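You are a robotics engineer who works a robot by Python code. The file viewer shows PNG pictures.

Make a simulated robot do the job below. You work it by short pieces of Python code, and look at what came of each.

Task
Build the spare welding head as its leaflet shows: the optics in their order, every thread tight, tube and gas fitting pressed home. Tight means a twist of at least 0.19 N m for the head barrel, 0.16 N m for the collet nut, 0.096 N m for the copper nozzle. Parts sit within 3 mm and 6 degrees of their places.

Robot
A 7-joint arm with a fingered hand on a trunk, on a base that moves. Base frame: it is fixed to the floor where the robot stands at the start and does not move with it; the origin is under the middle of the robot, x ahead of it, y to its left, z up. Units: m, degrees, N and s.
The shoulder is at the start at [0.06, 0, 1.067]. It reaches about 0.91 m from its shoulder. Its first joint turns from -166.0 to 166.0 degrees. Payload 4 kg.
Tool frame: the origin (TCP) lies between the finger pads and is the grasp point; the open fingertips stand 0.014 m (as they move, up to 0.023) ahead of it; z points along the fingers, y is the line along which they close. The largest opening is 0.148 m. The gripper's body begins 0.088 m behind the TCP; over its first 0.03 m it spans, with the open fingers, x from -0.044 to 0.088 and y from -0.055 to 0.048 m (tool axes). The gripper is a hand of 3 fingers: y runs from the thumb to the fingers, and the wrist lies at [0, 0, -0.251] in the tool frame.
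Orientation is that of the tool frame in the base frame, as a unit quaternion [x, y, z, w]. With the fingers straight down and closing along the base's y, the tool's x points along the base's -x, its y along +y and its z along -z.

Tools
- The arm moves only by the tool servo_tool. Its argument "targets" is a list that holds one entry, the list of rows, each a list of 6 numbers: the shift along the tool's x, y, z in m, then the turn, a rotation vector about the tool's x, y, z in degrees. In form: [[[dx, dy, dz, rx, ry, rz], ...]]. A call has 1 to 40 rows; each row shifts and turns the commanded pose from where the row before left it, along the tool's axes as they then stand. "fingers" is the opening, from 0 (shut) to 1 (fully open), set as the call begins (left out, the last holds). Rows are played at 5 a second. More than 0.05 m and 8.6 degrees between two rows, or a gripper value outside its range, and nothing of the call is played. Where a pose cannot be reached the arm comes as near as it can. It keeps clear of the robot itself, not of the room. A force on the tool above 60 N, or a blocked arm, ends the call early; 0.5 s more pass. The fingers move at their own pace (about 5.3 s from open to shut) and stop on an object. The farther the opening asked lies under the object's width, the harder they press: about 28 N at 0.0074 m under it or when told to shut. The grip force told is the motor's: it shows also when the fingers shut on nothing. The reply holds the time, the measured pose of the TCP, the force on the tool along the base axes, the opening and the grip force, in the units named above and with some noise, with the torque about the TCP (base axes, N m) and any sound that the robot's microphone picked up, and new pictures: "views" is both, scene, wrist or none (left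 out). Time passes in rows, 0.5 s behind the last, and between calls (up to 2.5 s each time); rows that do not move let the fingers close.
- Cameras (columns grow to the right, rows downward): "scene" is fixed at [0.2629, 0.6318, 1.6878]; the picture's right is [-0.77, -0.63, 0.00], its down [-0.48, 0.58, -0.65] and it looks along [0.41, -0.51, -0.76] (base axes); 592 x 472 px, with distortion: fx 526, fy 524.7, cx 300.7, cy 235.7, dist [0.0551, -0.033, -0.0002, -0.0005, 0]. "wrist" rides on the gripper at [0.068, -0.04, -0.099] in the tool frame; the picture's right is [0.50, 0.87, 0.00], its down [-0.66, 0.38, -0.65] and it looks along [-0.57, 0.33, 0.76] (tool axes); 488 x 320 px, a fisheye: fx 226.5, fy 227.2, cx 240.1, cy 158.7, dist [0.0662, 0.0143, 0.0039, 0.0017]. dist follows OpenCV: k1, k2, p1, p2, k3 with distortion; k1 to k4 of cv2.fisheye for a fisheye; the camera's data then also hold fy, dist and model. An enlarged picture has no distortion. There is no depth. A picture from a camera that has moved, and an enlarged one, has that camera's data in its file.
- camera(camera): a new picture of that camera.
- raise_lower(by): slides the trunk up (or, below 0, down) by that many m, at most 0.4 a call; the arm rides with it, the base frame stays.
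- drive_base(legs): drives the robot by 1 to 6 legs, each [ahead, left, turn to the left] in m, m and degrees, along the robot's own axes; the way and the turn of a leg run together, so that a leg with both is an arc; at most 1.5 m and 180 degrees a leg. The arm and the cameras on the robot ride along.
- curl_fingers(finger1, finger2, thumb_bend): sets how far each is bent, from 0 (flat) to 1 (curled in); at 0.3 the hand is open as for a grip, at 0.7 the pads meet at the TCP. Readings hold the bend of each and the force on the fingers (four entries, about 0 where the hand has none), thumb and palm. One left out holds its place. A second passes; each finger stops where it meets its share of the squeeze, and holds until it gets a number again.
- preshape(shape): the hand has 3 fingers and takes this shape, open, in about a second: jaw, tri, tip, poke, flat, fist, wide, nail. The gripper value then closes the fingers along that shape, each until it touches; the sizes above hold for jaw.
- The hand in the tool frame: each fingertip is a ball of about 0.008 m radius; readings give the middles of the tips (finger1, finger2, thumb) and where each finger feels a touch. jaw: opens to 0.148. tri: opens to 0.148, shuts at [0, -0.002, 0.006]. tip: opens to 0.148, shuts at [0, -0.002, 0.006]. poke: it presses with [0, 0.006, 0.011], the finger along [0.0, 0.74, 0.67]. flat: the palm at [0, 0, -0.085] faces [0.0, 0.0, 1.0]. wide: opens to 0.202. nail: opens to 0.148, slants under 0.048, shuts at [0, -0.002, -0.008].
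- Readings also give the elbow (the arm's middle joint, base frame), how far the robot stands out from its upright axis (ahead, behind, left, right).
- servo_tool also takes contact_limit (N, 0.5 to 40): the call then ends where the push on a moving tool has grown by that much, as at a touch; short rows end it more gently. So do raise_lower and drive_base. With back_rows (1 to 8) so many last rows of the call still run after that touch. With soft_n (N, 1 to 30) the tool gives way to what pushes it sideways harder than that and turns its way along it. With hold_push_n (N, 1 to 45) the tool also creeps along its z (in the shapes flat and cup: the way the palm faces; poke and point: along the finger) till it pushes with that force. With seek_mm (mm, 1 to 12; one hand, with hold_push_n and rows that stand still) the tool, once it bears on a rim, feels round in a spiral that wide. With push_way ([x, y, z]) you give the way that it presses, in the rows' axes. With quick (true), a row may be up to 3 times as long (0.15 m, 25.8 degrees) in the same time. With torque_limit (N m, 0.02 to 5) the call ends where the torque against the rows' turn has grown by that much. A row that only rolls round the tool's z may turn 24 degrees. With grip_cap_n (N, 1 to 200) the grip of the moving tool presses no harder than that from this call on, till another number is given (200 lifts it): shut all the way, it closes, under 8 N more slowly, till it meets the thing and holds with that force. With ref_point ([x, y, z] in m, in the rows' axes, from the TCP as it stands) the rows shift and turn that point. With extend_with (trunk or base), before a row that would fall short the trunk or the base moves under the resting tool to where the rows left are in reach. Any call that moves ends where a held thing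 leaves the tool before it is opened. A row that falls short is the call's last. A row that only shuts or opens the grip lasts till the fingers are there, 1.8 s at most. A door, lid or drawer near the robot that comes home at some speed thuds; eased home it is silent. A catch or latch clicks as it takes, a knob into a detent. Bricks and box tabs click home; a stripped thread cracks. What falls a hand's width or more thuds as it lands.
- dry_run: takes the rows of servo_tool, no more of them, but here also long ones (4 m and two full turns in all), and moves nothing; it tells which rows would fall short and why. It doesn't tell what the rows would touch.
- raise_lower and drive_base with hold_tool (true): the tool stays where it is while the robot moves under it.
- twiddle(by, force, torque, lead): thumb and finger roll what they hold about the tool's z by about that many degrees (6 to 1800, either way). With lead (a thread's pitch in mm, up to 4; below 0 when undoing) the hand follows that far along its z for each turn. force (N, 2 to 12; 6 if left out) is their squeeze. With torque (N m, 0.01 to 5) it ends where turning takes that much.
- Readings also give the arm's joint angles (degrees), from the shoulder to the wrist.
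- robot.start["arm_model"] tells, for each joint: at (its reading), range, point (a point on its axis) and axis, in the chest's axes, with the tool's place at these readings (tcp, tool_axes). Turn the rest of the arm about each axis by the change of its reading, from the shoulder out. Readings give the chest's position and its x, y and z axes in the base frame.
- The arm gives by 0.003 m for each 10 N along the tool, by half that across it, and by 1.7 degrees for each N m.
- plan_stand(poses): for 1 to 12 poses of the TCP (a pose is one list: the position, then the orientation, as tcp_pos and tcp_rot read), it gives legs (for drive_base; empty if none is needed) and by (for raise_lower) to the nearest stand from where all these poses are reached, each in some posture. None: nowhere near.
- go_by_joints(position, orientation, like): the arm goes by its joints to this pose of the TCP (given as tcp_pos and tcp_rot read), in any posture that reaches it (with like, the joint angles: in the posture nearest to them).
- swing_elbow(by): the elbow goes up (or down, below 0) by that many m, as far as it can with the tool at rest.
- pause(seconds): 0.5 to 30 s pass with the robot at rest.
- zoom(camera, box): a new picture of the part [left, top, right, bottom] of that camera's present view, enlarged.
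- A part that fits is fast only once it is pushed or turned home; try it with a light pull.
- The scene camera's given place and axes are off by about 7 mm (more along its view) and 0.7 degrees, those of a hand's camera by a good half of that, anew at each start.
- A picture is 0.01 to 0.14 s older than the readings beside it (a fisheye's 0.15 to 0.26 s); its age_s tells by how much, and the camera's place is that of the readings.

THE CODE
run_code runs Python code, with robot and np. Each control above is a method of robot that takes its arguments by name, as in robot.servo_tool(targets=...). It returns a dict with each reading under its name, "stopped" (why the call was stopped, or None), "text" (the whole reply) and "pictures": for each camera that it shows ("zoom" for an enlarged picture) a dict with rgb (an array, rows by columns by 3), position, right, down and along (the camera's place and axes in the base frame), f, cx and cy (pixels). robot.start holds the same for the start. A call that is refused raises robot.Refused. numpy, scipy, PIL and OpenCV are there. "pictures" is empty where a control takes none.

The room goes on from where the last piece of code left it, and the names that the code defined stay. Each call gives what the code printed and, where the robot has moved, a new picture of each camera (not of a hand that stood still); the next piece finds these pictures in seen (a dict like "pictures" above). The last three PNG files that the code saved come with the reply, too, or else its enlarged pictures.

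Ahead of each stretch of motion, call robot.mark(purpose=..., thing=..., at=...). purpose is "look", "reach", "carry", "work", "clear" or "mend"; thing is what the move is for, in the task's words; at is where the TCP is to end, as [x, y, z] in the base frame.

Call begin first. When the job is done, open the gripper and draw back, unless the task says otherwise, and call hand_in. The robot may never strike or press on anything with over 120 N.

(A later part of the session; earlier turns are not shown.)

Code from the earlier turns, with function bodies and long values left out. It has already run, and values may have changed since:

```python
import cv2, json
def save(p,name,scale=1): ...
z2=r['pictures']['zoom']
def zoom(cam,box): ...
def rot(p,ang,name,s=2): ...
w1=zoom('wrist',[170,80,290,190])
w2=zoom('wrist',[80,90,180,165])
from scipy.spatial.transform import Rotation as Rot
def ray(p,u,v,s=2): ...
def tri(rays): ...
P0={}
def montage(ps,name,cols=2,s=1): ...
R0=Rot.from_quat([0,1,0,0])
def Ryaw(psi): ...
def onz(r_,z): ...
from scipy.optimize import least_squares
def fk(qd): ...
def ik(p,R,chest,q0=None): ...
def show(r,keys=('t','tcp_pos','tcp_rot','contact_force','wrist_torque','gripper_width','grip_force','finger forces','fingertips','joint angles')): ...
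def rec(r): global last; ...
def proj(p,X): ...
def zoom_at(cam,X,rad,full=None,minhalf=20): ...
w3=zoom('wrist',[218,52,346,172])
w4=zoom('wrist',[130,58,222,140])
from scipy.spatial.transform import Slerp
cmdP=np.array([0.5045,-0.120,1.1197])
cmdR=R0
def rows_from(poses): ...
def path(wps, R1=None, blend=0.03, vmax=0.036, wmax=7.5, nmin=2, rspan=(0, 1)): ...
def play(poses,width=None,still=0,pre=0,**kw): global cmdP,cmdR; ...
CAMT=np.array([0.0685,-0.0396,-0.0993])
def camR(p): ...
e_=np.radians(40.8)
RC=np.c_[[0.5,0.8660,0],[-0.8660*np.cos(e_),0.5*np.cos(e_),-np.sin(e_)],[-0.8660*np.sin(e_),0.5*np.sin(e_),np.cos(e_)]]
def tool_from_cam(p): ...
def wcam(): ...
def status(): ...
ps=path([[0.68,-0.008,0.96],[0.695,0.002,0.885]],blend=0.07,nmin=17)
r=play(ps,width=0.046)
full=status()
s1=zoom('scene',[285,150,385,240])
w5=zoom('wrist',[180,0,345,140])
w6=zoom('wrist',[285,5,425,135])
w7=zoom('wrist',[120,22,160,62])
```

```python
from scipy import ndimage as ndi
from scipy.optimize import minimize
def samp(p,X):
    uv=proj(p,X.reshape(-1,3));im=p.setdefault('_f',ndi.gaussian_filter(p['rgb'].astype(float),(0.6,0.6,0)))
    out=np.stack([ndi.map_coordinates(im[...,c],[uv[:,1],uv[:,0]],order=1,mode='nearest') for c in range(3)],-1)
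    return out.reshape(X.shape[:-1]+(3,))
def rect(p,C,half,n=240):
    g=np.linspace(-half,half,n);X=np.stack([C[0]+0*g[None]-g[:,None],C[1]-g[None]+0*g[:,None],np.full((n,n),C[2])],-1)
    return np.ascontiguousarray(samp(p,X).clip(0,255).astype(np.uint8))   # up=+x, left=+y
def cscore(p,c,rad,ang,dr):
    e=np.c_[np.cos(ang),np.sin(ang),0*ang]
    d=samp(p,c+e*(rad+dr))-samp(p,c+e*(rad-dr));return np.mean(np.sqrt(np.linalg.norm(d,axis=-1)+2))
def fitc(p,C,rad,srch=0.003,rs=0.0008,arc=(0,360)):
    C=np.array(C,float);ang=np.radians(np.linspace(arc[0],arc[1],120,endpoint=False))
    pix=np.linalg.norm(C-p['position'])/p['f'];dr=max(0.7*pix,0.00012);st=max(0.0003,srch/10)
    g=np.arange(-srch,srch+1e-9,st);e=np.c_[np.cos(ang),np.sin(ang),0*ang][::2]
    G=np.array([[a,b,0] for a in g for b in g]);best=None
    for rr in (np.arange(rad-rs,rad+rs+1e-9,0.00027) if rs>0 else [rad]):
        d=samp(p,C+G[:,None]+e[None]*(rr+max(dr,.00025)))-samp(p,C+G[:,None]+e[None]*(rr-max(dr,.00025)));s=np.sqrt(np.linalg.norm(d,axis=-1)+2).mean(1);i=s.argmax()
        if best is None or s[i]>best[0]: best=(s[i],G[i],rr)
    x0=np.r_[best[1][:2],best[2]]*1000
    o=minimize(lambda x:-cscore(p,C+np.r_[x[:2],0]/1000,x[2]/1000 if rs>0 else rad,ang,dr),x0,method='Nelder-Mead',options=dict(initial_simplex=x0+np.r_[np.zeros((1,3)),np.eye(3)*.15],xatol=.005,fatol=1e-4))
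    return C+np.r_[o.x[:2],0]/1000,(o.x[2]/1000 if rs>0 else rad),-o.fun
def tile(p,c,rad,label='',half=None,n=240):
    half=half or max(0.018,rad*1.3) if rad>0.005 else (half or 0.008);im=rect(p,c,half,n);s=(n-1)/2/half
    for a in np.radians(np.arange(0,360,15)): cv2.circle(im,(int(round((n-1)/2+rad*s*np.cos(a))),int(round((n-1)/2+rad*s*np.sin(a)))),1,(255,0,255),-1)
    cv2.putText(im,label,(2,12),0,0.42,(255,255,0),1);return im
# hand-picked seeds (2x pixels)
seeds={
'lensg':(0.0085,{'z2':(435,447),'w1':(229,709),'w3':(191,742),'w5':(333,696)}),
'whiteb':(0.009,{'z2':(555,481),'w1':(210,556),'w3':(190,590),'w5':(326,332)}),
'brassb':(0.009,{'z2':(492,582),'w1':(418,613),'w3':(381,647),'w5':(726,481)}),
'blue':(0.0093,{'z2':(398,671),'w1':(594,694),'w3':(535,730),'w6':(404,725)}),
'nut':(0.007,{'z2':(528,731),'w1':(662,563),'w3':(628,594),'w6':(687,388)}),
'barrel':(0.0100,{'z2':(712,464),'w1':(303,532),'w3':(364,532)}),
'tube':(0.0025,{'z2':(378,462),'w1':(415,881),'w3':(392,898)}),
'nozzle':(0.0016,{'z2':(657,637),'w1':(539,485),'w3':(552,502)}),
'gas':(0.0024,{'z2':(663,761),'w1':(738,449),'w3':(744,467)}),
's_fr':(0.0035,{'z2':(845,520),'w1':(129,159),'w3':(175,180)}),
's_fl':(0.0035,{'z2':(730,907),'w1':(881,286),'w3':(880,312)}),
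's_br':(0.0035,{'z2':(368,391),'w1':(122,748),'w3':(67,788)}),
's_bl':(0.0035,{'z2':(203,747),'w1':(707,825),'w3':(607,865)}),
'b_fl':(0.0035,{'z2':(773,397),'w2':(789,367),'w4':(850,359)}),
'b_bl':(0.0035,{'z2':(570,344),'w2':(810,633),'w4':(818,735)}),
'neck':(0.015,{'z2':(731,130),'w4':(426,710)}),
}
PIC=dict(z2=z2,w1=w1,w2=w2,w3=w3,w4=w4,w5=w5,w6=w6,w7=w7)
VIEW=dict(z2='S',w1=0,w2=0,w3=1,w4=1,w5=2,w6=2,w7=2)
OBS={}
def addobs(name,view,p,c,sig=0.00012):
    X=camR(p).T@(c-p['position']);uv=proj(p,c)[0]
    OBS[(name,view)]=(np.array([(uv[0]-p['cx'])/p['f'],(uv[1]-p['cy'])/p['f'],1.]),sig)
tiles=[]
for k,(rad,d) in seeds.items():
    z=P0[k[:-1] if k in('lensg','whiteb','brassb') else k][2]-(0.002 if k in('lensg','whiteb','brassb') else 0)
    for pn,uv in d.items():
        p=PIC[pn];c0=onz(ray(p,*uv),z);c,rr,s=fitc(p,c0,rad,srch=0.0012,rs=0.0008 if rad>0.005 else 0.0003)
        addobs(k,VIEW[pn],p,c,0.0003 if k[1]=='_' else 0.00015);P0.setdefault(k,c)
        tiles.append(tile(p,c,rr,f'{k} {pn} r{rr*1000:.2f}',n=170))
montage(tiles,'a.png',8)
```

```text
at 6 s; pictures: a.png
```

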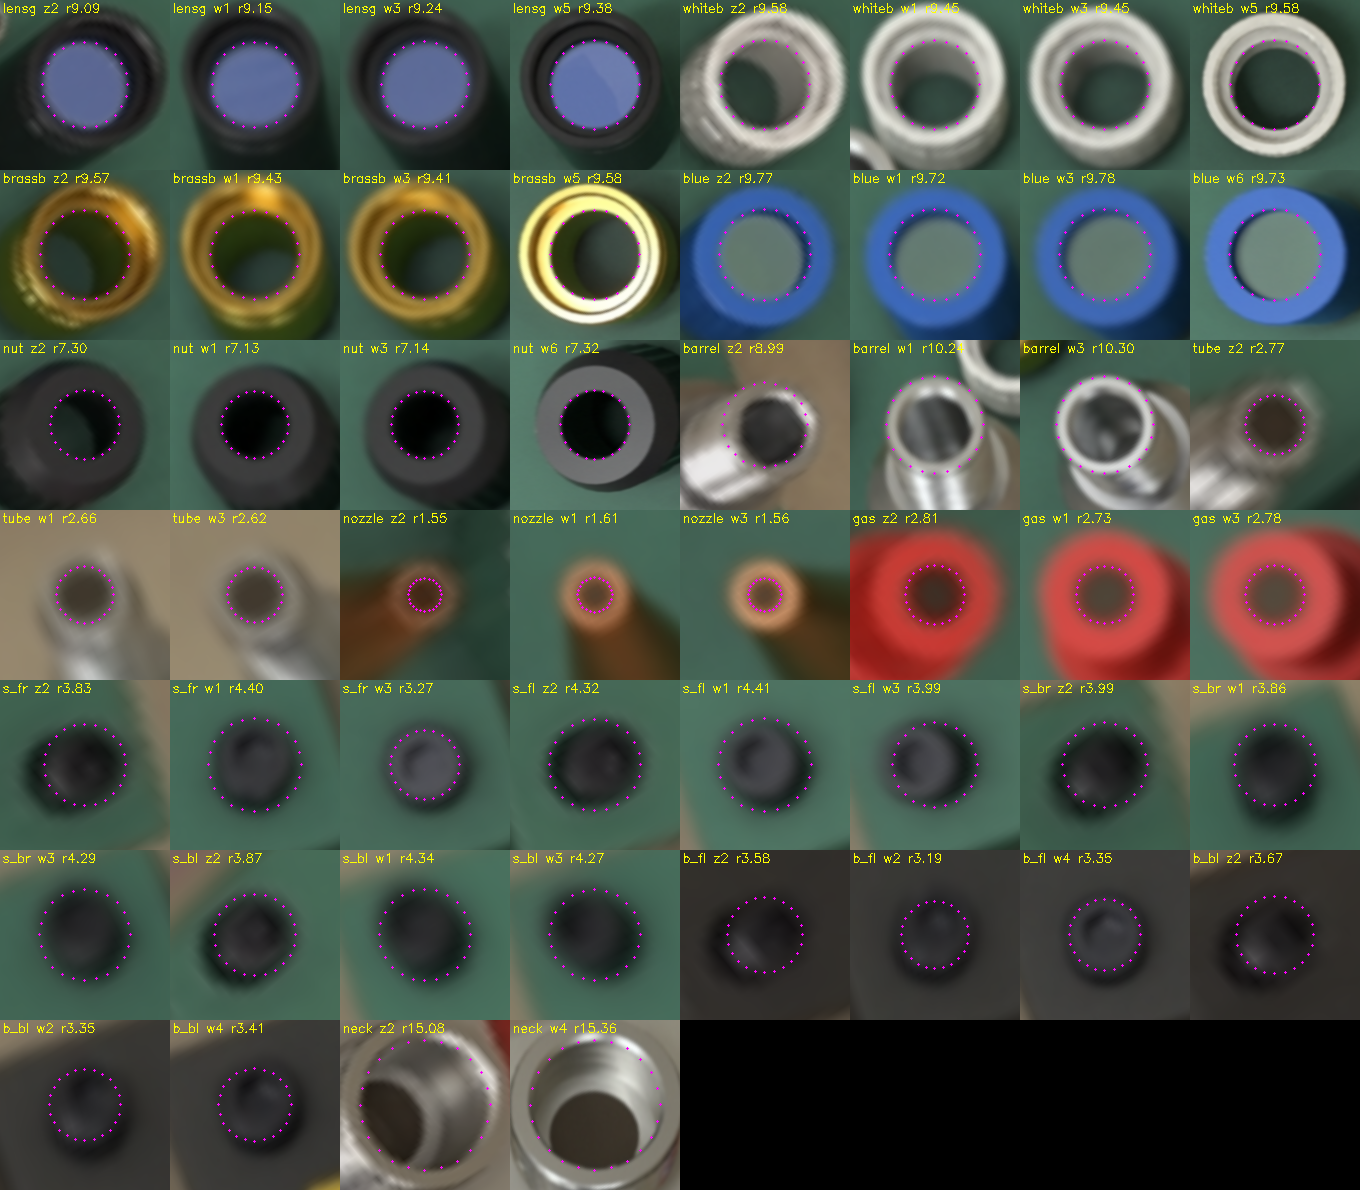

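```python
c,rr,s=fitc(z2,onz(ray(z2,712,464),0.8692),0.0073,0.001,0.0004);addobs('barrel','S',z2,c,0.0003);print(rr)
for pn,uv in {'w1':(303,532),'w3':(364,532)}.items():
    c,rr,s=fitc(PIC[pn],onz(ray(PIC[pn],*uv),0.8692),0.0073,0.001,0.0004);addobs('barrel',VIEW[pn],PIC[pn],c,0.0002);print(rr)
c,rr,s=fitc(w7,P0['b_bl'],0.0034,0.006,0.0003);addobs('b_bl',2,w7,c,0.0003);t1=tile(w7,c,rr,'b_bl')
VP={0:(np.array([0.3945,-0.0456,1.1199]),R0,0.0006),1:(np.array([0.5045,-0.120,1.1197]),R0,0.0004),2:(cmdP.copy(),R0,0.0004)}
SC=robot.start['pictures']['scene']
TOBS=[]  # (point in tool frame, sigma xyz, normalised ray)
def nray(p,u,v,s=2): return np.array([((u+.5)/s-.5-p['cx'])/p['f'],((v+.5)/s-.5-p['cy'])/p['f'],1.])
PRI={}   # name -> (xyz, sigma xyz)
EXTRA=[lambda PT:[(PT[k][2]-PT['s_fr'][2])/0.0004 for k in('s_fl','s_br','s_bl')]]
def bundle(verbose=True):
    global MT,MR,ST,SR,PT,VD,PSD
    names=sorted({k for k,v in OBS});views=sorted(VP)
    x0=np.r_[np.zeros(12),np.zeros(6*len(views)),np.concatenate([P0[k] for k in names])*1000,np.zeros(3*len(TOBS))]
    def un(x):
        MT=CAMT+x[:3]/1000;MR=Rot.from_rotvec(np.radians(x[3:6])).as_matrix()@RC
        ST=SC['position']+x[6:9]/1000;SR=Rot.from_rotvec(np.radians(x[9:12])).as_matrix()@camR(SC)
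        VD={v:x[12+6*i:18+6*i] for i,v in enumerate(views)};o=12+6*len(views)
        PT={k:x[o+3*i:o+3*i+3]/1000 for i,k in enumerate(names)};return MT,MR,ST,SR,VD,PT,x[o+3*len(names):].reshape(-1,3)/1000
    def f(x):
        MT,MR,ST,SR,VD,PT,TD=un(x);res=[x[:3]/2.5,x[3:6]/0.3,x[6:9]/6,x[9:12]/0.5];cams={'S':(ST,SR)}
        for v in views:
            P,R,sg=VP[v];d=VD[v];Rm=Rot.from_rotvec(np.radians(d[3:])).as_matrix()@R.as_matrix()
            cams[v]=(P+d[:3]/1000+Rm@MT,Rm@MR);res+=[d[:3]/1000/sg,d[3:]/0.06]
        for (k,v),(n,sg) in OBS.items():
            o,Rm=cams[v];X=Rm.T@(PT[k]-o);e=(X[:2]-n[:2]*X[2])/sg/np.linalg.norm(n);res.append(e/(1+(e/3)**2)**.25)
        for (pt,sg,n),d in zip(TOBS,TD):
            X=MR.T@(pt+d-MT);res+=[(X[:2]-n[:2]*X[2])/0.0001,d/sg]
        for k,(p_,sg) in PRI.items(): res.append((PT[k]-p_)/sg)
        for e in EXTRA: res.append(np.array(e(PT)))
        return np.concatenate(res)
    s=least_squares(f,x0,method='lm');MT,MR,ST,SR,VD,PT,TD=un(s.x);sd=np.sqrt(np.diag(np.linalg.pinv(s.jac.T@s.jac)));o=12+6*len(views)
    PSD={k:sd[o+3*i:o+3*i+3] for i,k in enumerate(names)}
    print('chi2',round(2*s.cost,1),'dof',len(s.fun)-len(x0),'mount',s.x[:6].round(2),'+-',sd[:6].round(2),'scene',s.x[6:12].round(2))
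    if verbose:
        for k in names:
            if k[1]!='_' or k=='s_fr': print(k,PT[k],PSD[k].round(1))
        for v in views: print(v,VD[v].round(2))
    for k in names: P0[k]=PT[k]
bundle()
# fingertip overlay
def corr(p,P=None,R=None):
    q=dict(p)
    if np.linalg.norm(np.array(p['position'])-SC['position'])<0.03: o,M=ST,SR
    else:
        P=cmdP if P is None else P;R=cmdR if R is None else R;o=P+R.apply(MT);M=R.as_matrix()@MR
    q.update(position=o,right=M[:,0],down=M[:,1],along=M[:,2]);return q
w9=zoom('wrist',[170,85,320,215]);q=corr(w9);im=cv2.resize(w9['rgb'].astype(np.uint8),None,fx=2,fy=2,interpolation=cv2.INTER_CUBIC)
for t in last['fingertips']:
    X=cmdP+cmdR.apply(t);d=X-q['position'];d/=np.linalg.norm(d);a=np.cross(d,[0,0,1]);a/=np.linalg.norm(a);b=np.cross(d,a)
    for an in np.radians(np.arange(0,360,10)):
        u,v=proj(q,X+0.008*(a*np.cos(an)+b*np.sin(an)))[0];cv2.circle(im,(int(u*2+1),int(v*2+1)),1,(255,255,0),-1)
montage([im,t1],'a.png',2)
```

```text
0.007202397704392318
0.007462457038183358
0.008103309578699045
chi2 23.7 dof 61 mount [ 0.07 -1.03  0.38  0.1  -0.23  0.17] +- [2.34 2.33 2.34 0.12 0.09 0.14] scene [ 0.41  5.92  2.23 -0.26  0.2   0.27]
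barrel [ 0.5818 -0.0186  0.8671] [2.4 2.4 2.4]
blue [0.642  0.0999 0.8024] [2.4 2.4 2.5]
brassb [0.642  0.0377 0.799 ] [2.4 2.4 2.5]
gas [0.5308 0.0804 0.8218] [2.4 2.4 2.4]
lensg [0.7005 0.0006 0.8069] [2.4 2.4 2.5]
neck [ 0.6793 -0.1775  0.8749] [2.5 2.4 2.5]
nozzle [0.5641 0.0376 0.8277] [2.4 2.4 2.4]
nut [0.5848 0.091  0.8036] [2.4 2.4 2.4]
s_fr [ 0.5521 -0.0916  0.7887] [2.5 2.4 2.5]
tube [0.6839 0.0629 0.8655] [2.4 2.4 2.4]
whiteb [ 0.656  -0.0259  0.7957] [2.4 2.4 2.5]
0 [ 0.43 -0.18  0.02 -0.02  0.02  0.01]
1 [-0.18 -0.04 -0.06  0.01 -0.03 -0.03]
2 [-0.01  0.09  0.04  0.01 -0.    0.01]
at 6 s; pictures: a.png
```

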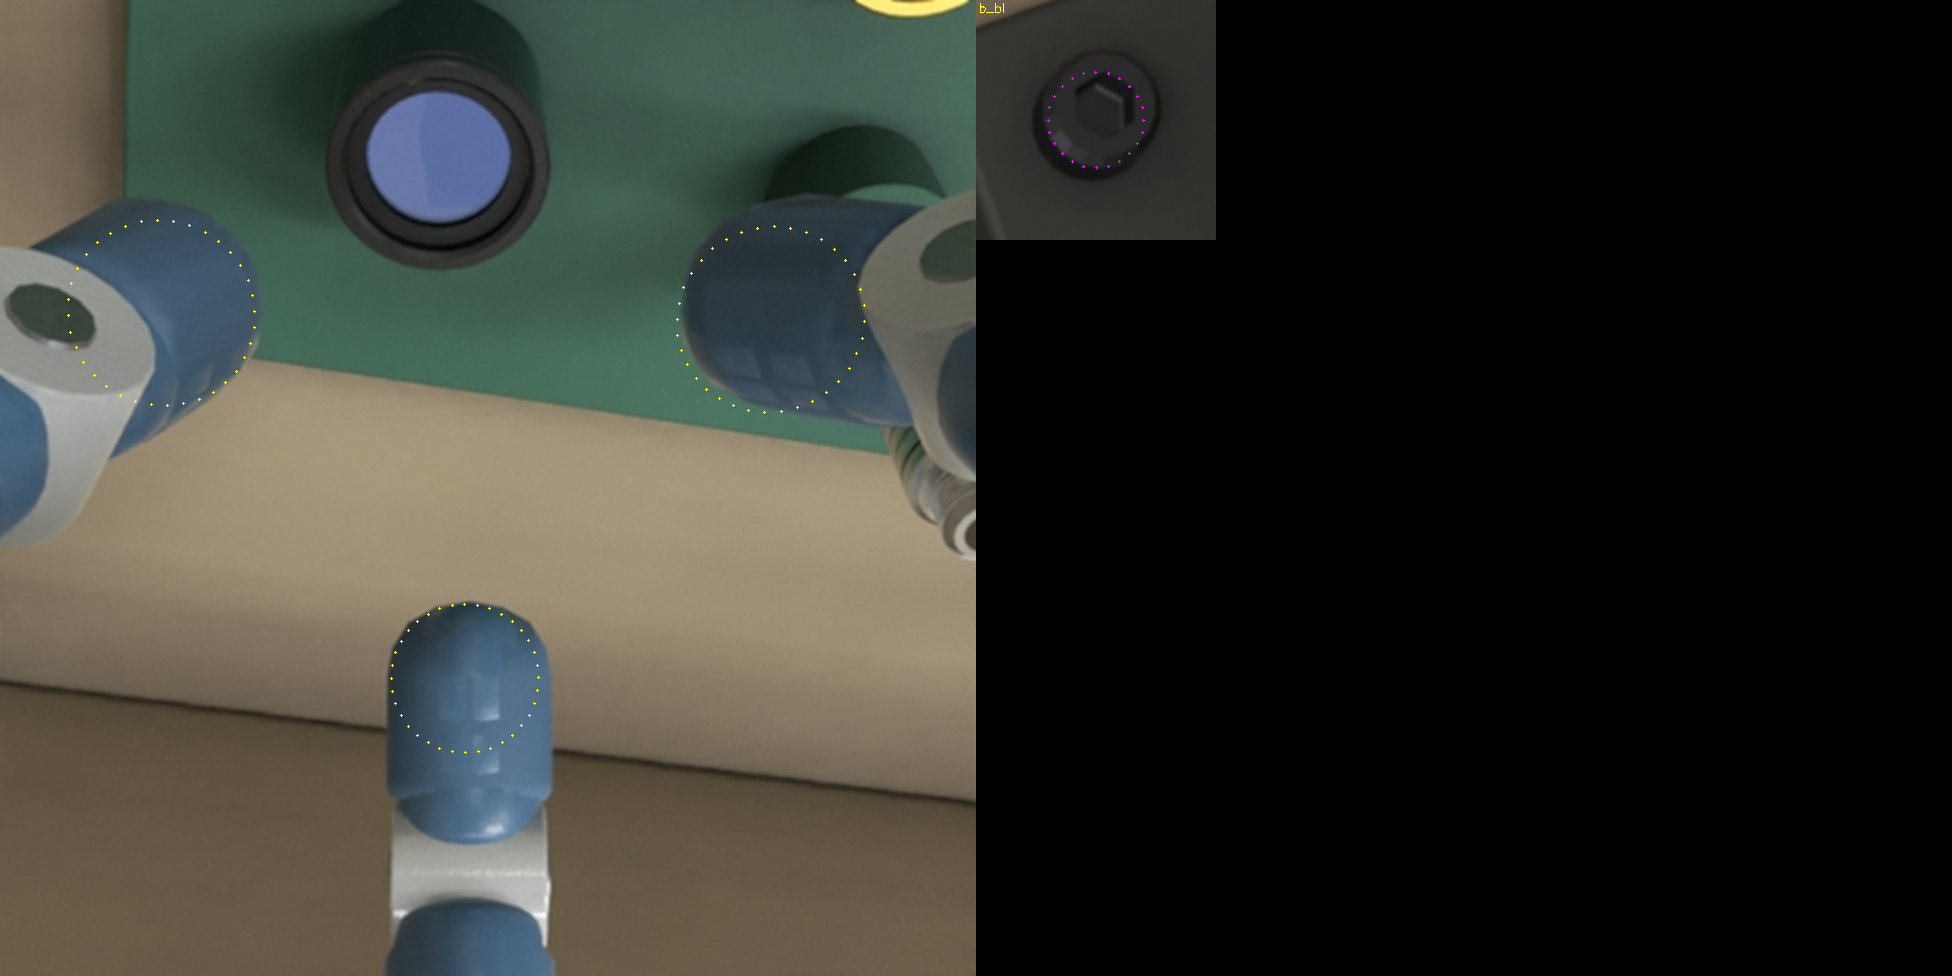

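```python
addobs('b_bl',2,w7,c+[0.00087,-0.0006,0],0.0003)
def fray(p,u,v,s=1):
    u=(u+.5)/s-.5; v=(v+.5)/s-.5
    K=np.array([[p['f'],0,p['cx']],[0,p['fy'],p['cy']],[0,0,1.]]);a=cv2.fisheye.undistortPoints(np.array([[[u,v]]],float),K,np.array(p['dist']))[0,0];return np.r_[a,1]
ft=np.array(last['fingertips']);f0=np.array(robot.start['fingertips']);W0=robot.start['pictures']['wrist'];sg=np.ones(3)*0.0008
TOBS=[(ft[0],sg,nray(w9,782,304)),(ft[1],sg,nray(w9,470,681)),(ft[2],sg,nray(w9,161,302)),
(f0[0],sg,fray(W0,1134,246,3)),(f0[1],sg,fray(W0,727,670,3)),(f0[2],sg,fray(W0,325,244,3))]
bundle()
# finger joints from the scene zoom: finger2 lies in the vertical plane at azimuth 30
q=corr(s1)
for nm,uv,off in [('pip',(292,505),0.0095),('dip',(341,626),0.0085),('tip',(415,663),0)]:
    o,d=ray(q,*uv);n=np.array([-0.5,0.866,0]);t=((cmdP+n*off-o)@n)/(d@n);X=o+t*d-cmdP;print(nm,X@[0.866,0.5,0],X[2])
# plate corners
for a,b,c_ in [((869,513),(98,119),(147,134)),((745,934),(920,257),(919,281)),((356,376),(97,759),(41,799))]:
    pass
qs={n:(corr(PIC[n]) if VIEW[n]=='S' else corr(PIC[n],VP[VIEW[n]][0]+VD[VIEW[n]][:3]/1000,VP[VIEW[n]][1])) for n in PIC}
for a,b,c_ in [((869,513),(98,119),(147,134)),((745,934),(920,257),(919,281)),((356,376),(97,759),(41,799))]:
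    print(tri([ray(qs['z2'],*a),ray(qs['w1'],*b),ray(qs['w3'],*c_)]))
```

```text
chi2 33.0 dof 73 mount [-0.81 -0.76  0.63  0.12 -0.23  0.15] +- [0.52 0.45 0.68 0.11 0.09 0.12] scene [ 0.81  5.98  1.47 -0.28  0.19  0.3 ]
barrel [ 0.5826 -0.0184  0.867 ] [0.6 0.6 0.9]
blue [0.6427 0.1001 0.8023] [0.7 0.7 1. ]
brassb [0.6428 0.0379 0.7989] [0.7 0.6 1. ]
gas [0.5316 0.0806 0.8216] [0.7 0.7 0.9]
lensg [0.7012 0.0008 0.8068] [0.7 0.6 1. ]
neck [ 0.6801 -0.1772  0.8748] [0.8 0.6 1. ]
nozzle [0.5649 0.0378 0.8276] [0.6 0.7 0.9]
nut [0.5855 0.0912 0.8034] [0.7 0.7 0.9]
s_fr [ 0.553  -0.0914  0.7886] [0.7 0.7 1. ]
tube [0.6846 0.0631 0.8654] [0.7 0.6 0.9]
whiteb [ 0.6568 -0.0256  0.7957] [0.7 0.6 1. ]
0 [ 0.47 -0.23  0.05 -0.03  0.01  0.01]
1 [-0.15 -0.03 -0.02  0.   -0.03 -0.02]
2 [-0.07  0.11 -0.01  0.02  0.01  0.  ]
pip 0.057048340708932464 0.041599592589968815
dip 0.04689929316139468 0.00857959934044672
tip 0.03280272308453311 -0.008332299926274267
(array([ 0.5475, -0.1025,  0.7866]), [0.3, 0.7, 0.8])
(array([0.4736, 0.1035, 0.7871]), [0.8, 0.2, 0.8])
(array([ 0.7632, -0.0248,  0.7866]), [0.1, 0.4, 0.3])
at 6 s; pictures: none, as the robot has not moved
```

```python
def zscan(q,c,rs,zs,arc=(0,360),top=6):
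    ang=np.radians(np.linspace(*arc,90,endpoint=False));pix=np.linalg.norm(c-q['position'])/q['f'];dr=max(.7*pix,.00015)
    S=np.array([[cscore(q,np.r_[c[:2],z],r_,ang,dr) for z in zs] for r_ in rs])
    mx=(ndi.maximum_filter(S,5)==S);I=np.argwhere(mx);I=I[np.argsort(-S[mx])][:top]
    return [(round(rs[i]*1000,1),round(zs[j],4),round(S[i,j],1)) for i,j in I]
def overlay(q,circs,s=2,col=(255,0,255),step=8):
    im=cv2.resize(q['rgb'].astype(np.uint8),None,fx=s,fy=s,interpolation=cv2.INTER_CUBIC)
    for c,rad in circs:
        a=np.radians(np.arange(0,360,step));uv=proj(q,np.array(c)+rad*np.c_[np.cos(a),np.sin(a),0*a])
        for u,v in uv: cv2.circle(im,(int(round((u+.5)*s-.5)),int(round((v+.5)*s-.5))),1,col,-1)
    return im
f_=lambda L:[tuple(map(float,x)) for x in L]
print('neck',f_(zscan(qs['w4'],PT['neck'],np.arange(.009,.0215,.0002),np.arange(.852,.879,.0004))))
print('lens',f_(zscan(corr(w9),PT['lensg'],np.arange(.009,.016,.0002),np.arange(.783,.815,.0004))))
def at(k,z): return np.r_[PT[k][:2],z]
sA=corr(zoom('scene',[312,222,366,272]));sB=corr(zoom('scene',[366,160,406,196]))
print('neck',f_(zscan(sB,PT['neck'],np.arange(.009,.0215,.0002),np.arange(.852,.879,.0004))))
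for k in('lensg','whiteb','brassb'): print(k,f_(zscan(sA,PT[k],np.arange(.009,.016,.0002),np.arange(.783,.815,.0003))))
montage([overlay(sA,[(at('lensg',.7865),.015),(at('lensg',.8105),.015),(at('whiteb',.7895),.015),(at('whiteb',.7985),.015),(at('brassb',.7895),.015),(at('brassb',.8018),.015)],1.6),overlay(sB,[(at('neck',.8748),.0153),(at('neck',.8748),.0195),(at('neck',.8608),.0105),(at('neck',.8628),.02)],1.6)],'a.png',2)
```

```text
neck [(10.8, 0.8644, 6.5), (11.4, 0.8628, 6.5), (16.0, 0.876, 6.5), (15.4, 0.8748, 6.4), (10.0, 0.8656, 6.3), (20.6, 0.8752, 5.7)]
lens [(9.4, 0.807, 8.4), (11.2, 0.8122, 5.1), (10.8, 0.811, 5.0), (12.6, 0.8094, 4.5), (15.0, 0.8106, 4.4), (11.6, 0.8018, 4.3)]
neck [(20.6, 0.8752, 4.9), (16.2, 0.8756, 4.9), (15.2, 0.8744, 4.8), (17.4, 0.8724, 3.9), (12.6, 0.8788, 3.8), (14.0, 0.8776, 3.8)]
lensg [(9.0, 0.8064, 7.0), (11.8, 0.81, 4.9), (11.6, 0.8031, 4.7), (15.0, 0.81, 4.4), (15.8, 0.8088, 4.1), (13.4, 0.8082, 4.1)]
whiteb [(15.0, 0.7977, 7.5), (9.8, 0.7953, 6.8), (15.8, 0.7968, 6.7), (13.4, 0.7998, 6.1), (11.8, 0.798, 6.1), (14.6, 0.7944, 5.6)]
brassb [(15.0, 0.801, 5.8), (9.6, 0.7983, 5.7), (15.0, 0.7989, 5.7), (14.2, 0.7998, 5.6), (12.6, 0.7947, 5.6), (11.4, 0.7962, 5.5)]
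at 6 s; pictures: a.png
```

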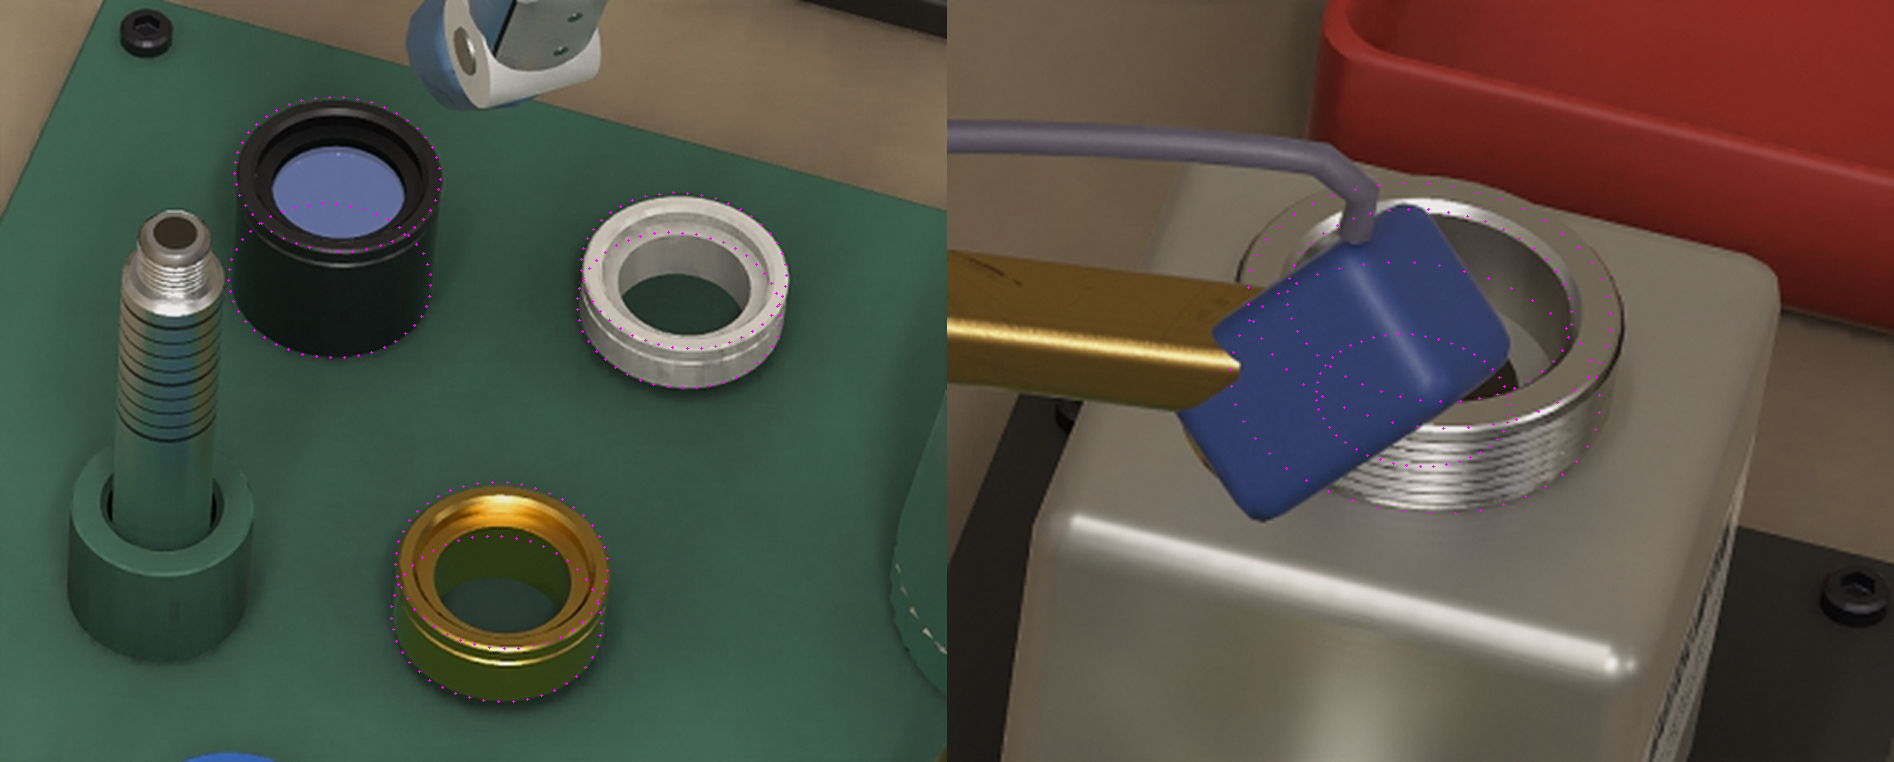

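```python
def settle(n=3,width=None,**kw): return play([],width=width,still=n,**kw)
def circ3(t):
    t=np.array(t)[:,:2];A=2*(t[1:]-t[0]);b=(t[1:]**2).sum(1)-(t[0]**2).sum();c=np.linalg.solve(A,b);return (c*1000).round(2),round(float(np.linalg.norm(t[0]-c))*1000,2)
G=at('lensg',0.812)
robot.mark(purpose='reach',thing='lens (first of the optics)',at=list(map(float,G)))
r=play(path([at('lensg',0.85),G],blend=0.02,vmax=0.018),width=0.039);show(r)
wa=zoom('wrist',[180,85,300,205]);q=corr(wa);c,rr,s=fitc(q,PT['lensg'],0.0094,0.003,0.0004);print(c,rr,(c-cmdP)*1000)
VP[3]=(cmdP.copy(),cmdR,0.0004);addobs('lensg',3,q,c)
if np.linalg.norm((c-cmdP)[:2])<0.002:
    r=settle(1,width=0.0,grip_cap_n=8);show(r);print(circ3(r['fingertips']))
wb=zoom('wrist',[180,85,300,205]);q=corr(wb);c,rr,s=fitc(q,PT['lensg'],0.0094,0.003,0.0004);print(c,rr,(c-cmdP)*1000)
montage([wa,wb],'a.png',2,1.3)
```

```text
stopped: None
t: 8.2; tcp_pos: [0.7014, 0.001, 0.8114]; tcp_rot: [0.0, 1.0, 0.0, 0.0]; contact_force: [0.9, 0.2, -0.7]; wrist_torque: [0.03, -0.01, -0.02]; gripper_width: 0.0387; grip_force: 0.1; finger forces: [0.0, 0.1, 0.1, 0.1, 0.0, 0.0]; fingertips: [[0.0237, 0.0145, 0.0056], [-0.0248, 0.0135, 0.0058], [-0.0005, -0.0275, 0.0059]]; joint angles: [-14.2, 49.4, -9.2, 84.9, 9.7, 46.5, -88.6]; joints allow a turn about the tool's z of: [290.0, -130.0]
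[ 0.7007 -0.0001  0.8068] 0.009270083165522471 [-0.4663 -0.8715 -5.1682]
stopped: None
t: 9.5; tcp_pos: [0.7013, 0.0009, 0.8115]; tcp_rot: [0.0, 1.0, 0.0, 0.0]; contact_force: [-0.6, 0.0, 0.5]; mean force: [-0.06, -0.08, 0.28]; wrist_torque: [0.05, -0.03, -0.03]; gripper_width: 0.0246; grip_force: 7.8; finger forces: [7.0, 6.6, 0.0, 0.1, 6.9, 0.0]; fingertips: [[0.0177, 0.011, 0.0057], [-0.0176, 0.0099, 0.005], [0.0001, -0.0191, 0.0068]]; touch: [[0.0134, 0.0074, 0.0053], [-0.0128, 0.0068, 0.0057], [0.0004, -0.0139, 0.0057]]; joint angles: [-14.2, 49.4, -9.3, 84.9, 9.7, 46.4, -88.6]; joints allow a turn about the tool's z of: [290.0, -130.0]
(array([0.35, 0.95]), 20.05)
[0.7025 0.0029 0.8068] 0.009416789651037977 [ 1.3528  2.0811 -5.1682]
at 10 s; pictures: scene, wrist, a.png
```

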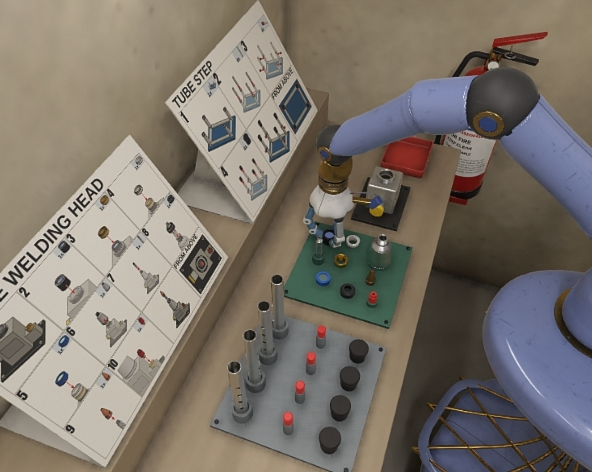

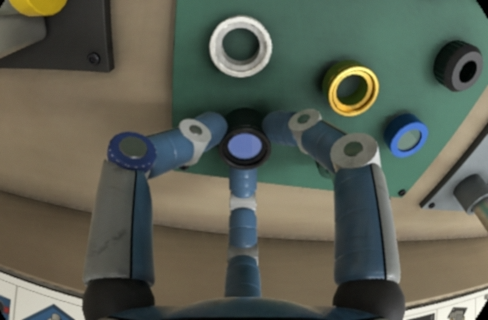

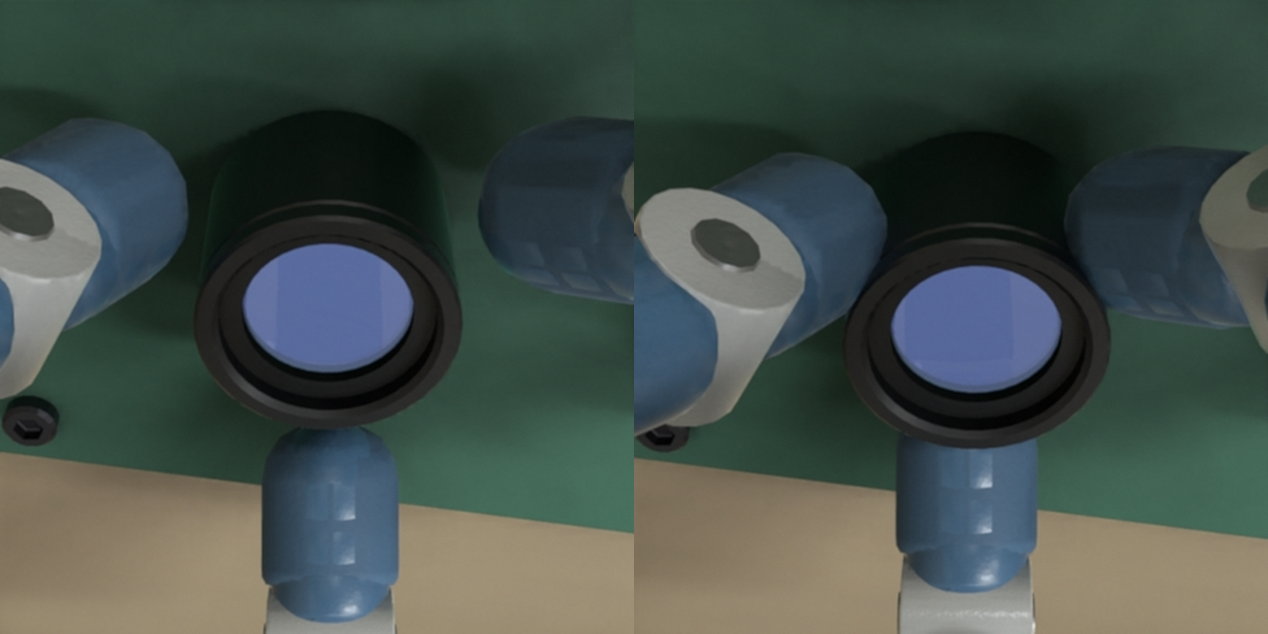

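```python
RAD=dict(lensg=.0093,whiteb=.0095,brassb=.0095,blue=.00975,nut=.0073,gas=.0028,tube=.0027,nozzle=.0016,barrel=.0074,neck=.0153,s_br=.0036,b_bl=.0036,b_fl=.0036,s_fr=.0036,s_fl=.0036,s_bl=.0036)
def observe(names,view=None,srch=0.0015,sigp=0.0004,P=None,R=None):
    full=wcam();view=max(VP)+1 if view is None else view;VP[view]=((cmdP if P is None else P).copy(),cmdR if R is None else R,sigp);tl=[]
    for k in names:
        p=zoom_at('wrist',P0[k],RAD[k]+0.009,full)
        if p is None: print(k,'out');continue
        q=corr(p,*VP[view][:2]);c,rr,s=fitc(q,P0[k],RAD[k],srch,0.0003);addobs(k,view,q,c,0.0003 if k[1]=='_' else 0.00012);PIC[(k,view)]=p
        print(k,((c-P0[k])*1000).round(2),round(rr*1000,2),round(s,1));tl.append(tile(q,c,rr,k,n=200))
    return tl
tl=observe(['whiteb','brassb','blue','nut','b_bl','s_br'],3)
bundle()
def axes_of(t):
    M=Rot.from_rotvec(np.radians([t[0],t[1],0])).as_matrix();return M
def model_pts(q,c,t,circs,n=48):
    M=axes_of(t);az=np.arctan2(*(M.T@(q['position']-c))[[1,0]]);X=[];E=[]
    for rad,z,a0,a1 in circs:   # arc measured from the side facing the camera
        a=az+np.radians(np.linspace(a0,a1,max(6,int(n*(a1-a0)/360)),endpoint=False));e=np.c_[np.cos(a),np.sin(a),0*a]@M.T
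        X.append(c+M[:,2]*z+rad*e);E.append(e)
    return np.vstack(X),np.vstack(E)
def posefit(items,c0,t0=(0,0),fixz=False):
    c0=np.array(c0,float)
    def f(x,dr):
        s=0
        for q,circs in items:
            X,E=model_pts(q,c0+np.r_[x[:2],0 if fixz else x[2]]/1000,x[3:],circs);d_=max(dr,0.7*np.linalg.norm(c0-q['position'])/q['f'])
            s+=np.sqrt(np.linalg.norm(samp(q,X+E*d_)-samp(q,X-E*d_),axis=-1)+2).mean()
        return -s
    x=np.r_[0,0,0,t0]
    for dr,stp in((.0006,1.),(.0003,.5),(.00015,.3),(.00015,.2)):
        x=minimize(f,x,args=(dr,),method='Nelder-Mead',options=dict(initial_simplex=x+np.r_[np.zeros((1,5)),np.diag([1,1,1,3,3])*stp],xatol=.01,fatol=1e-4)).x
    if fixz: x[2]=0
    return c0+x[:3]/1000,x[3:]
def pose_overlay(q,c,t,circs,s=1.4):
    im=cv2.resize(q['rgb'].astype(np.uint8),None,fx=s,fy=s,interpolation=cv2.INTER_CUBIC)
    for u,v in proj(q,model_pts(q,c,t,circs)[0]): cv2.circle(im,(int(round((u+.5)*s-.5)),int(round((v+.5)*s-.5))),1,(255,0,255),-1)
    return im
qa=corr(wa);qb=corr(wb)
print(f_(zscan(qa,PT['lensg'],np.arange(.009,.016,.0001),np.arange(.800,.815,.0002),top=8)))
print(f_(zscan(qa,PT['lensg'],np.arange(.0145,.0153,.0001),np.arange(.780,.792,.0002),arc=(140,280),top=3)))
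LENS=[(.0093,0,0,360),(.0148,.0032,100,260),(.0148,-.0198,-45,45)]
ims=[]
for q,c0 in((qa,PT['lensg']),(qb,PT['lensg']+[.0007,.0023,.0015])):
    c,t=posefit([(q,LENS)],c0);print(c,t,(c-cmdP)*1000);ims.append(pose_overlay(q,c,t,LENS))
montage(ims,'a.png',2);montage(tl,'b.png',6)
```

```text
whiteb [ 0.34 -0.6   0.  ] 9.77 12.3
brassb [ 0.3  -0.43  0.  ] 9.76 14.4
blue [ 0.29 -0.36  0.  ] 9.78 9.1
nut [ 0.14 -0.27  0.  ] 7.45 11.2
b_bl [ 0.43 -0.54  0.  ] 3.21 4.4
s_br [ 1.27 -0.28  0.  ] 3.9 4.1
chi2 52.0 dof 87 mount [-0.77 -0.65  0.61  0.16 -0.24  0.17] +- [0.51 0.43 0.67 0.1  0.08 0.12] scene [ 0.74  5.66  1.21 -0.28  0.17  0.3 ]
barrel [ 0.5827 -0.0186  0.867 ] [0.6 0.5 0.8]
blue [0.6429 0.0998 0.8023] [0.6 0.6 0.8]
brassb [0.6429 0.0376 0.7989] [0.6 0.5 0.8]
gas [0.5317 0.0803 0.8216] [0.6 0.6 0.8]
lensg [0.7013 0.0005 0.8067] [0.6 0.5 0.8]
neck [ 0.6802 -0.1775  0.8748] [0.7 0.5 0.9]
nozzle [0.565  0.0375 0.8276] [0.6 0.6 0.8]
nut [0.5857 0.0909 0.8034] [0.6 0.6 0.8]
s_fr [ 0.5531 -0.0916  0.7887] [0.6 0.6 0.9]
tube [0.6847 0.0628 0.8654] [0.6 0.5 0.8]
whiteb [ 0.6569 -0.0259  0.7956] [0.6 0.5 0.8]
0 [ 0.53 -0.21  0.02 -0.02  0.01  0.01]
1 [-0.14 -0.05  0.02  0.01 -0.03 -0.03]
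2 [ 0.02 -0.12 -0.02  0.02  0.01  0.  ]
3 [-0.12  0.23 -0.02 -0.01 -0.    0.  ]
[(9.3, 0.8058, 7.9), (9.8, 0.8068, 6.5), (11.7, 0.81, 4.9), (11.2, 0.8032, 4.5), (10.8, 0.8086, 4.4), (12.5, 0.809, 4.4), (12.0, 0.8022, 4.1), (10.8, 0.8024, 4.0)]
[(14.7, 0.7854, 3.6), (14.9, 0.791, 1.9), (14.9, 0.792, 1.9)]
[ 0.6993 -0.0009  0.8092] [-1.149   3.0544] [-1.9246 -1.7156 -2.8418]
[0.7001 0.0014 0.8106] [-1.8647  1.9802] [-1.1143  0.5825 -1.3704]
at 10 s; pictures: a.png, b.png
```

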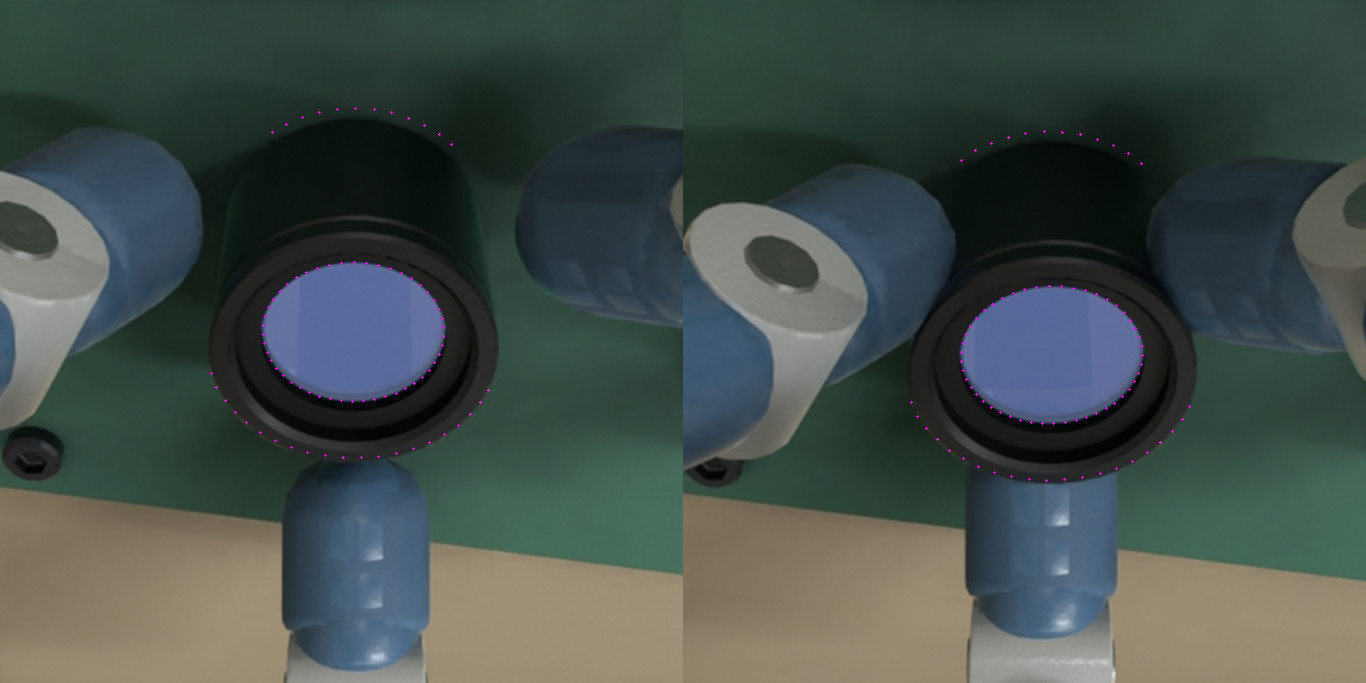

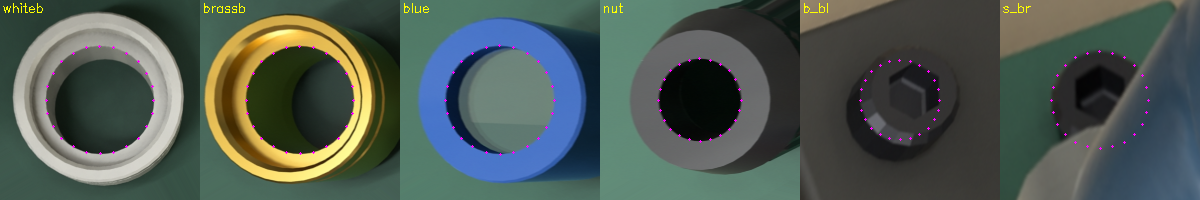

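```python
del OBS[('b_bl',3)],OBS[('s_br',3)]
H=at('neck',0.912)-[0.0006,0.0014,0]
robot.mark(purpose='carry',thing='lens (first of the optics)',at=[float(H[0]),float(H[1]),0.888])
ps=path([np.r_[cmdP[:2],0.925],np.r_[H[:2],0.94],H],blend=[0.06,0.025]);print(len(ps))
r=play(ps);show(r);print(circ3(r['fingertips']))
wc=zoom('wrist',[180,65,300,185]);sc=zoom_at('scene',at('neck',0.885),0.045)
qw,qs_=corr(wc),corr(sc)
N=[(at('neck',.8752),.0205),(at('neck',.8752),.0162)]
montage([overlay(qw,N,1.6),overlay(qs_,N,1.6)],'a.png',2)
```

```text
11
stopped: None
t: 12.3; tcp_pos: [0.6801, -0.1779, 0.912]; tcp_rot: [0.0, 1.0, 0.0, 0.0]; contact_force: [0.2, -0.2, 0.3]; wrist_torque: [-0.01, -0.01, 0.01]; gripper_width: 0.0246; grip_force: 8.8; finger forces: [7.3, 6.6, 0.0, 0.1, 6.8, 0.0]; fingertips: [[0.0178, 0.0095, 0.0063], [-0.0175, 0.01, 0.0051], [0.0001, -0.0191, 0.0068]]; touch: [[0.0132, 0.008, 0.0061], [-0.0123, 0.0077, 0.0045], [-0.0002, -0.0137, 0.0065]]; joint angles: [3.5, 37.5, -11.8, 87.0, 8.6, 56.4, -107.7]; joints allow a turn about the tool's z of: [310.0, -110.0]
(array([0.02, 0.73]), 19.83)
at 12 s; pictures: scene, wrist, a.png
```

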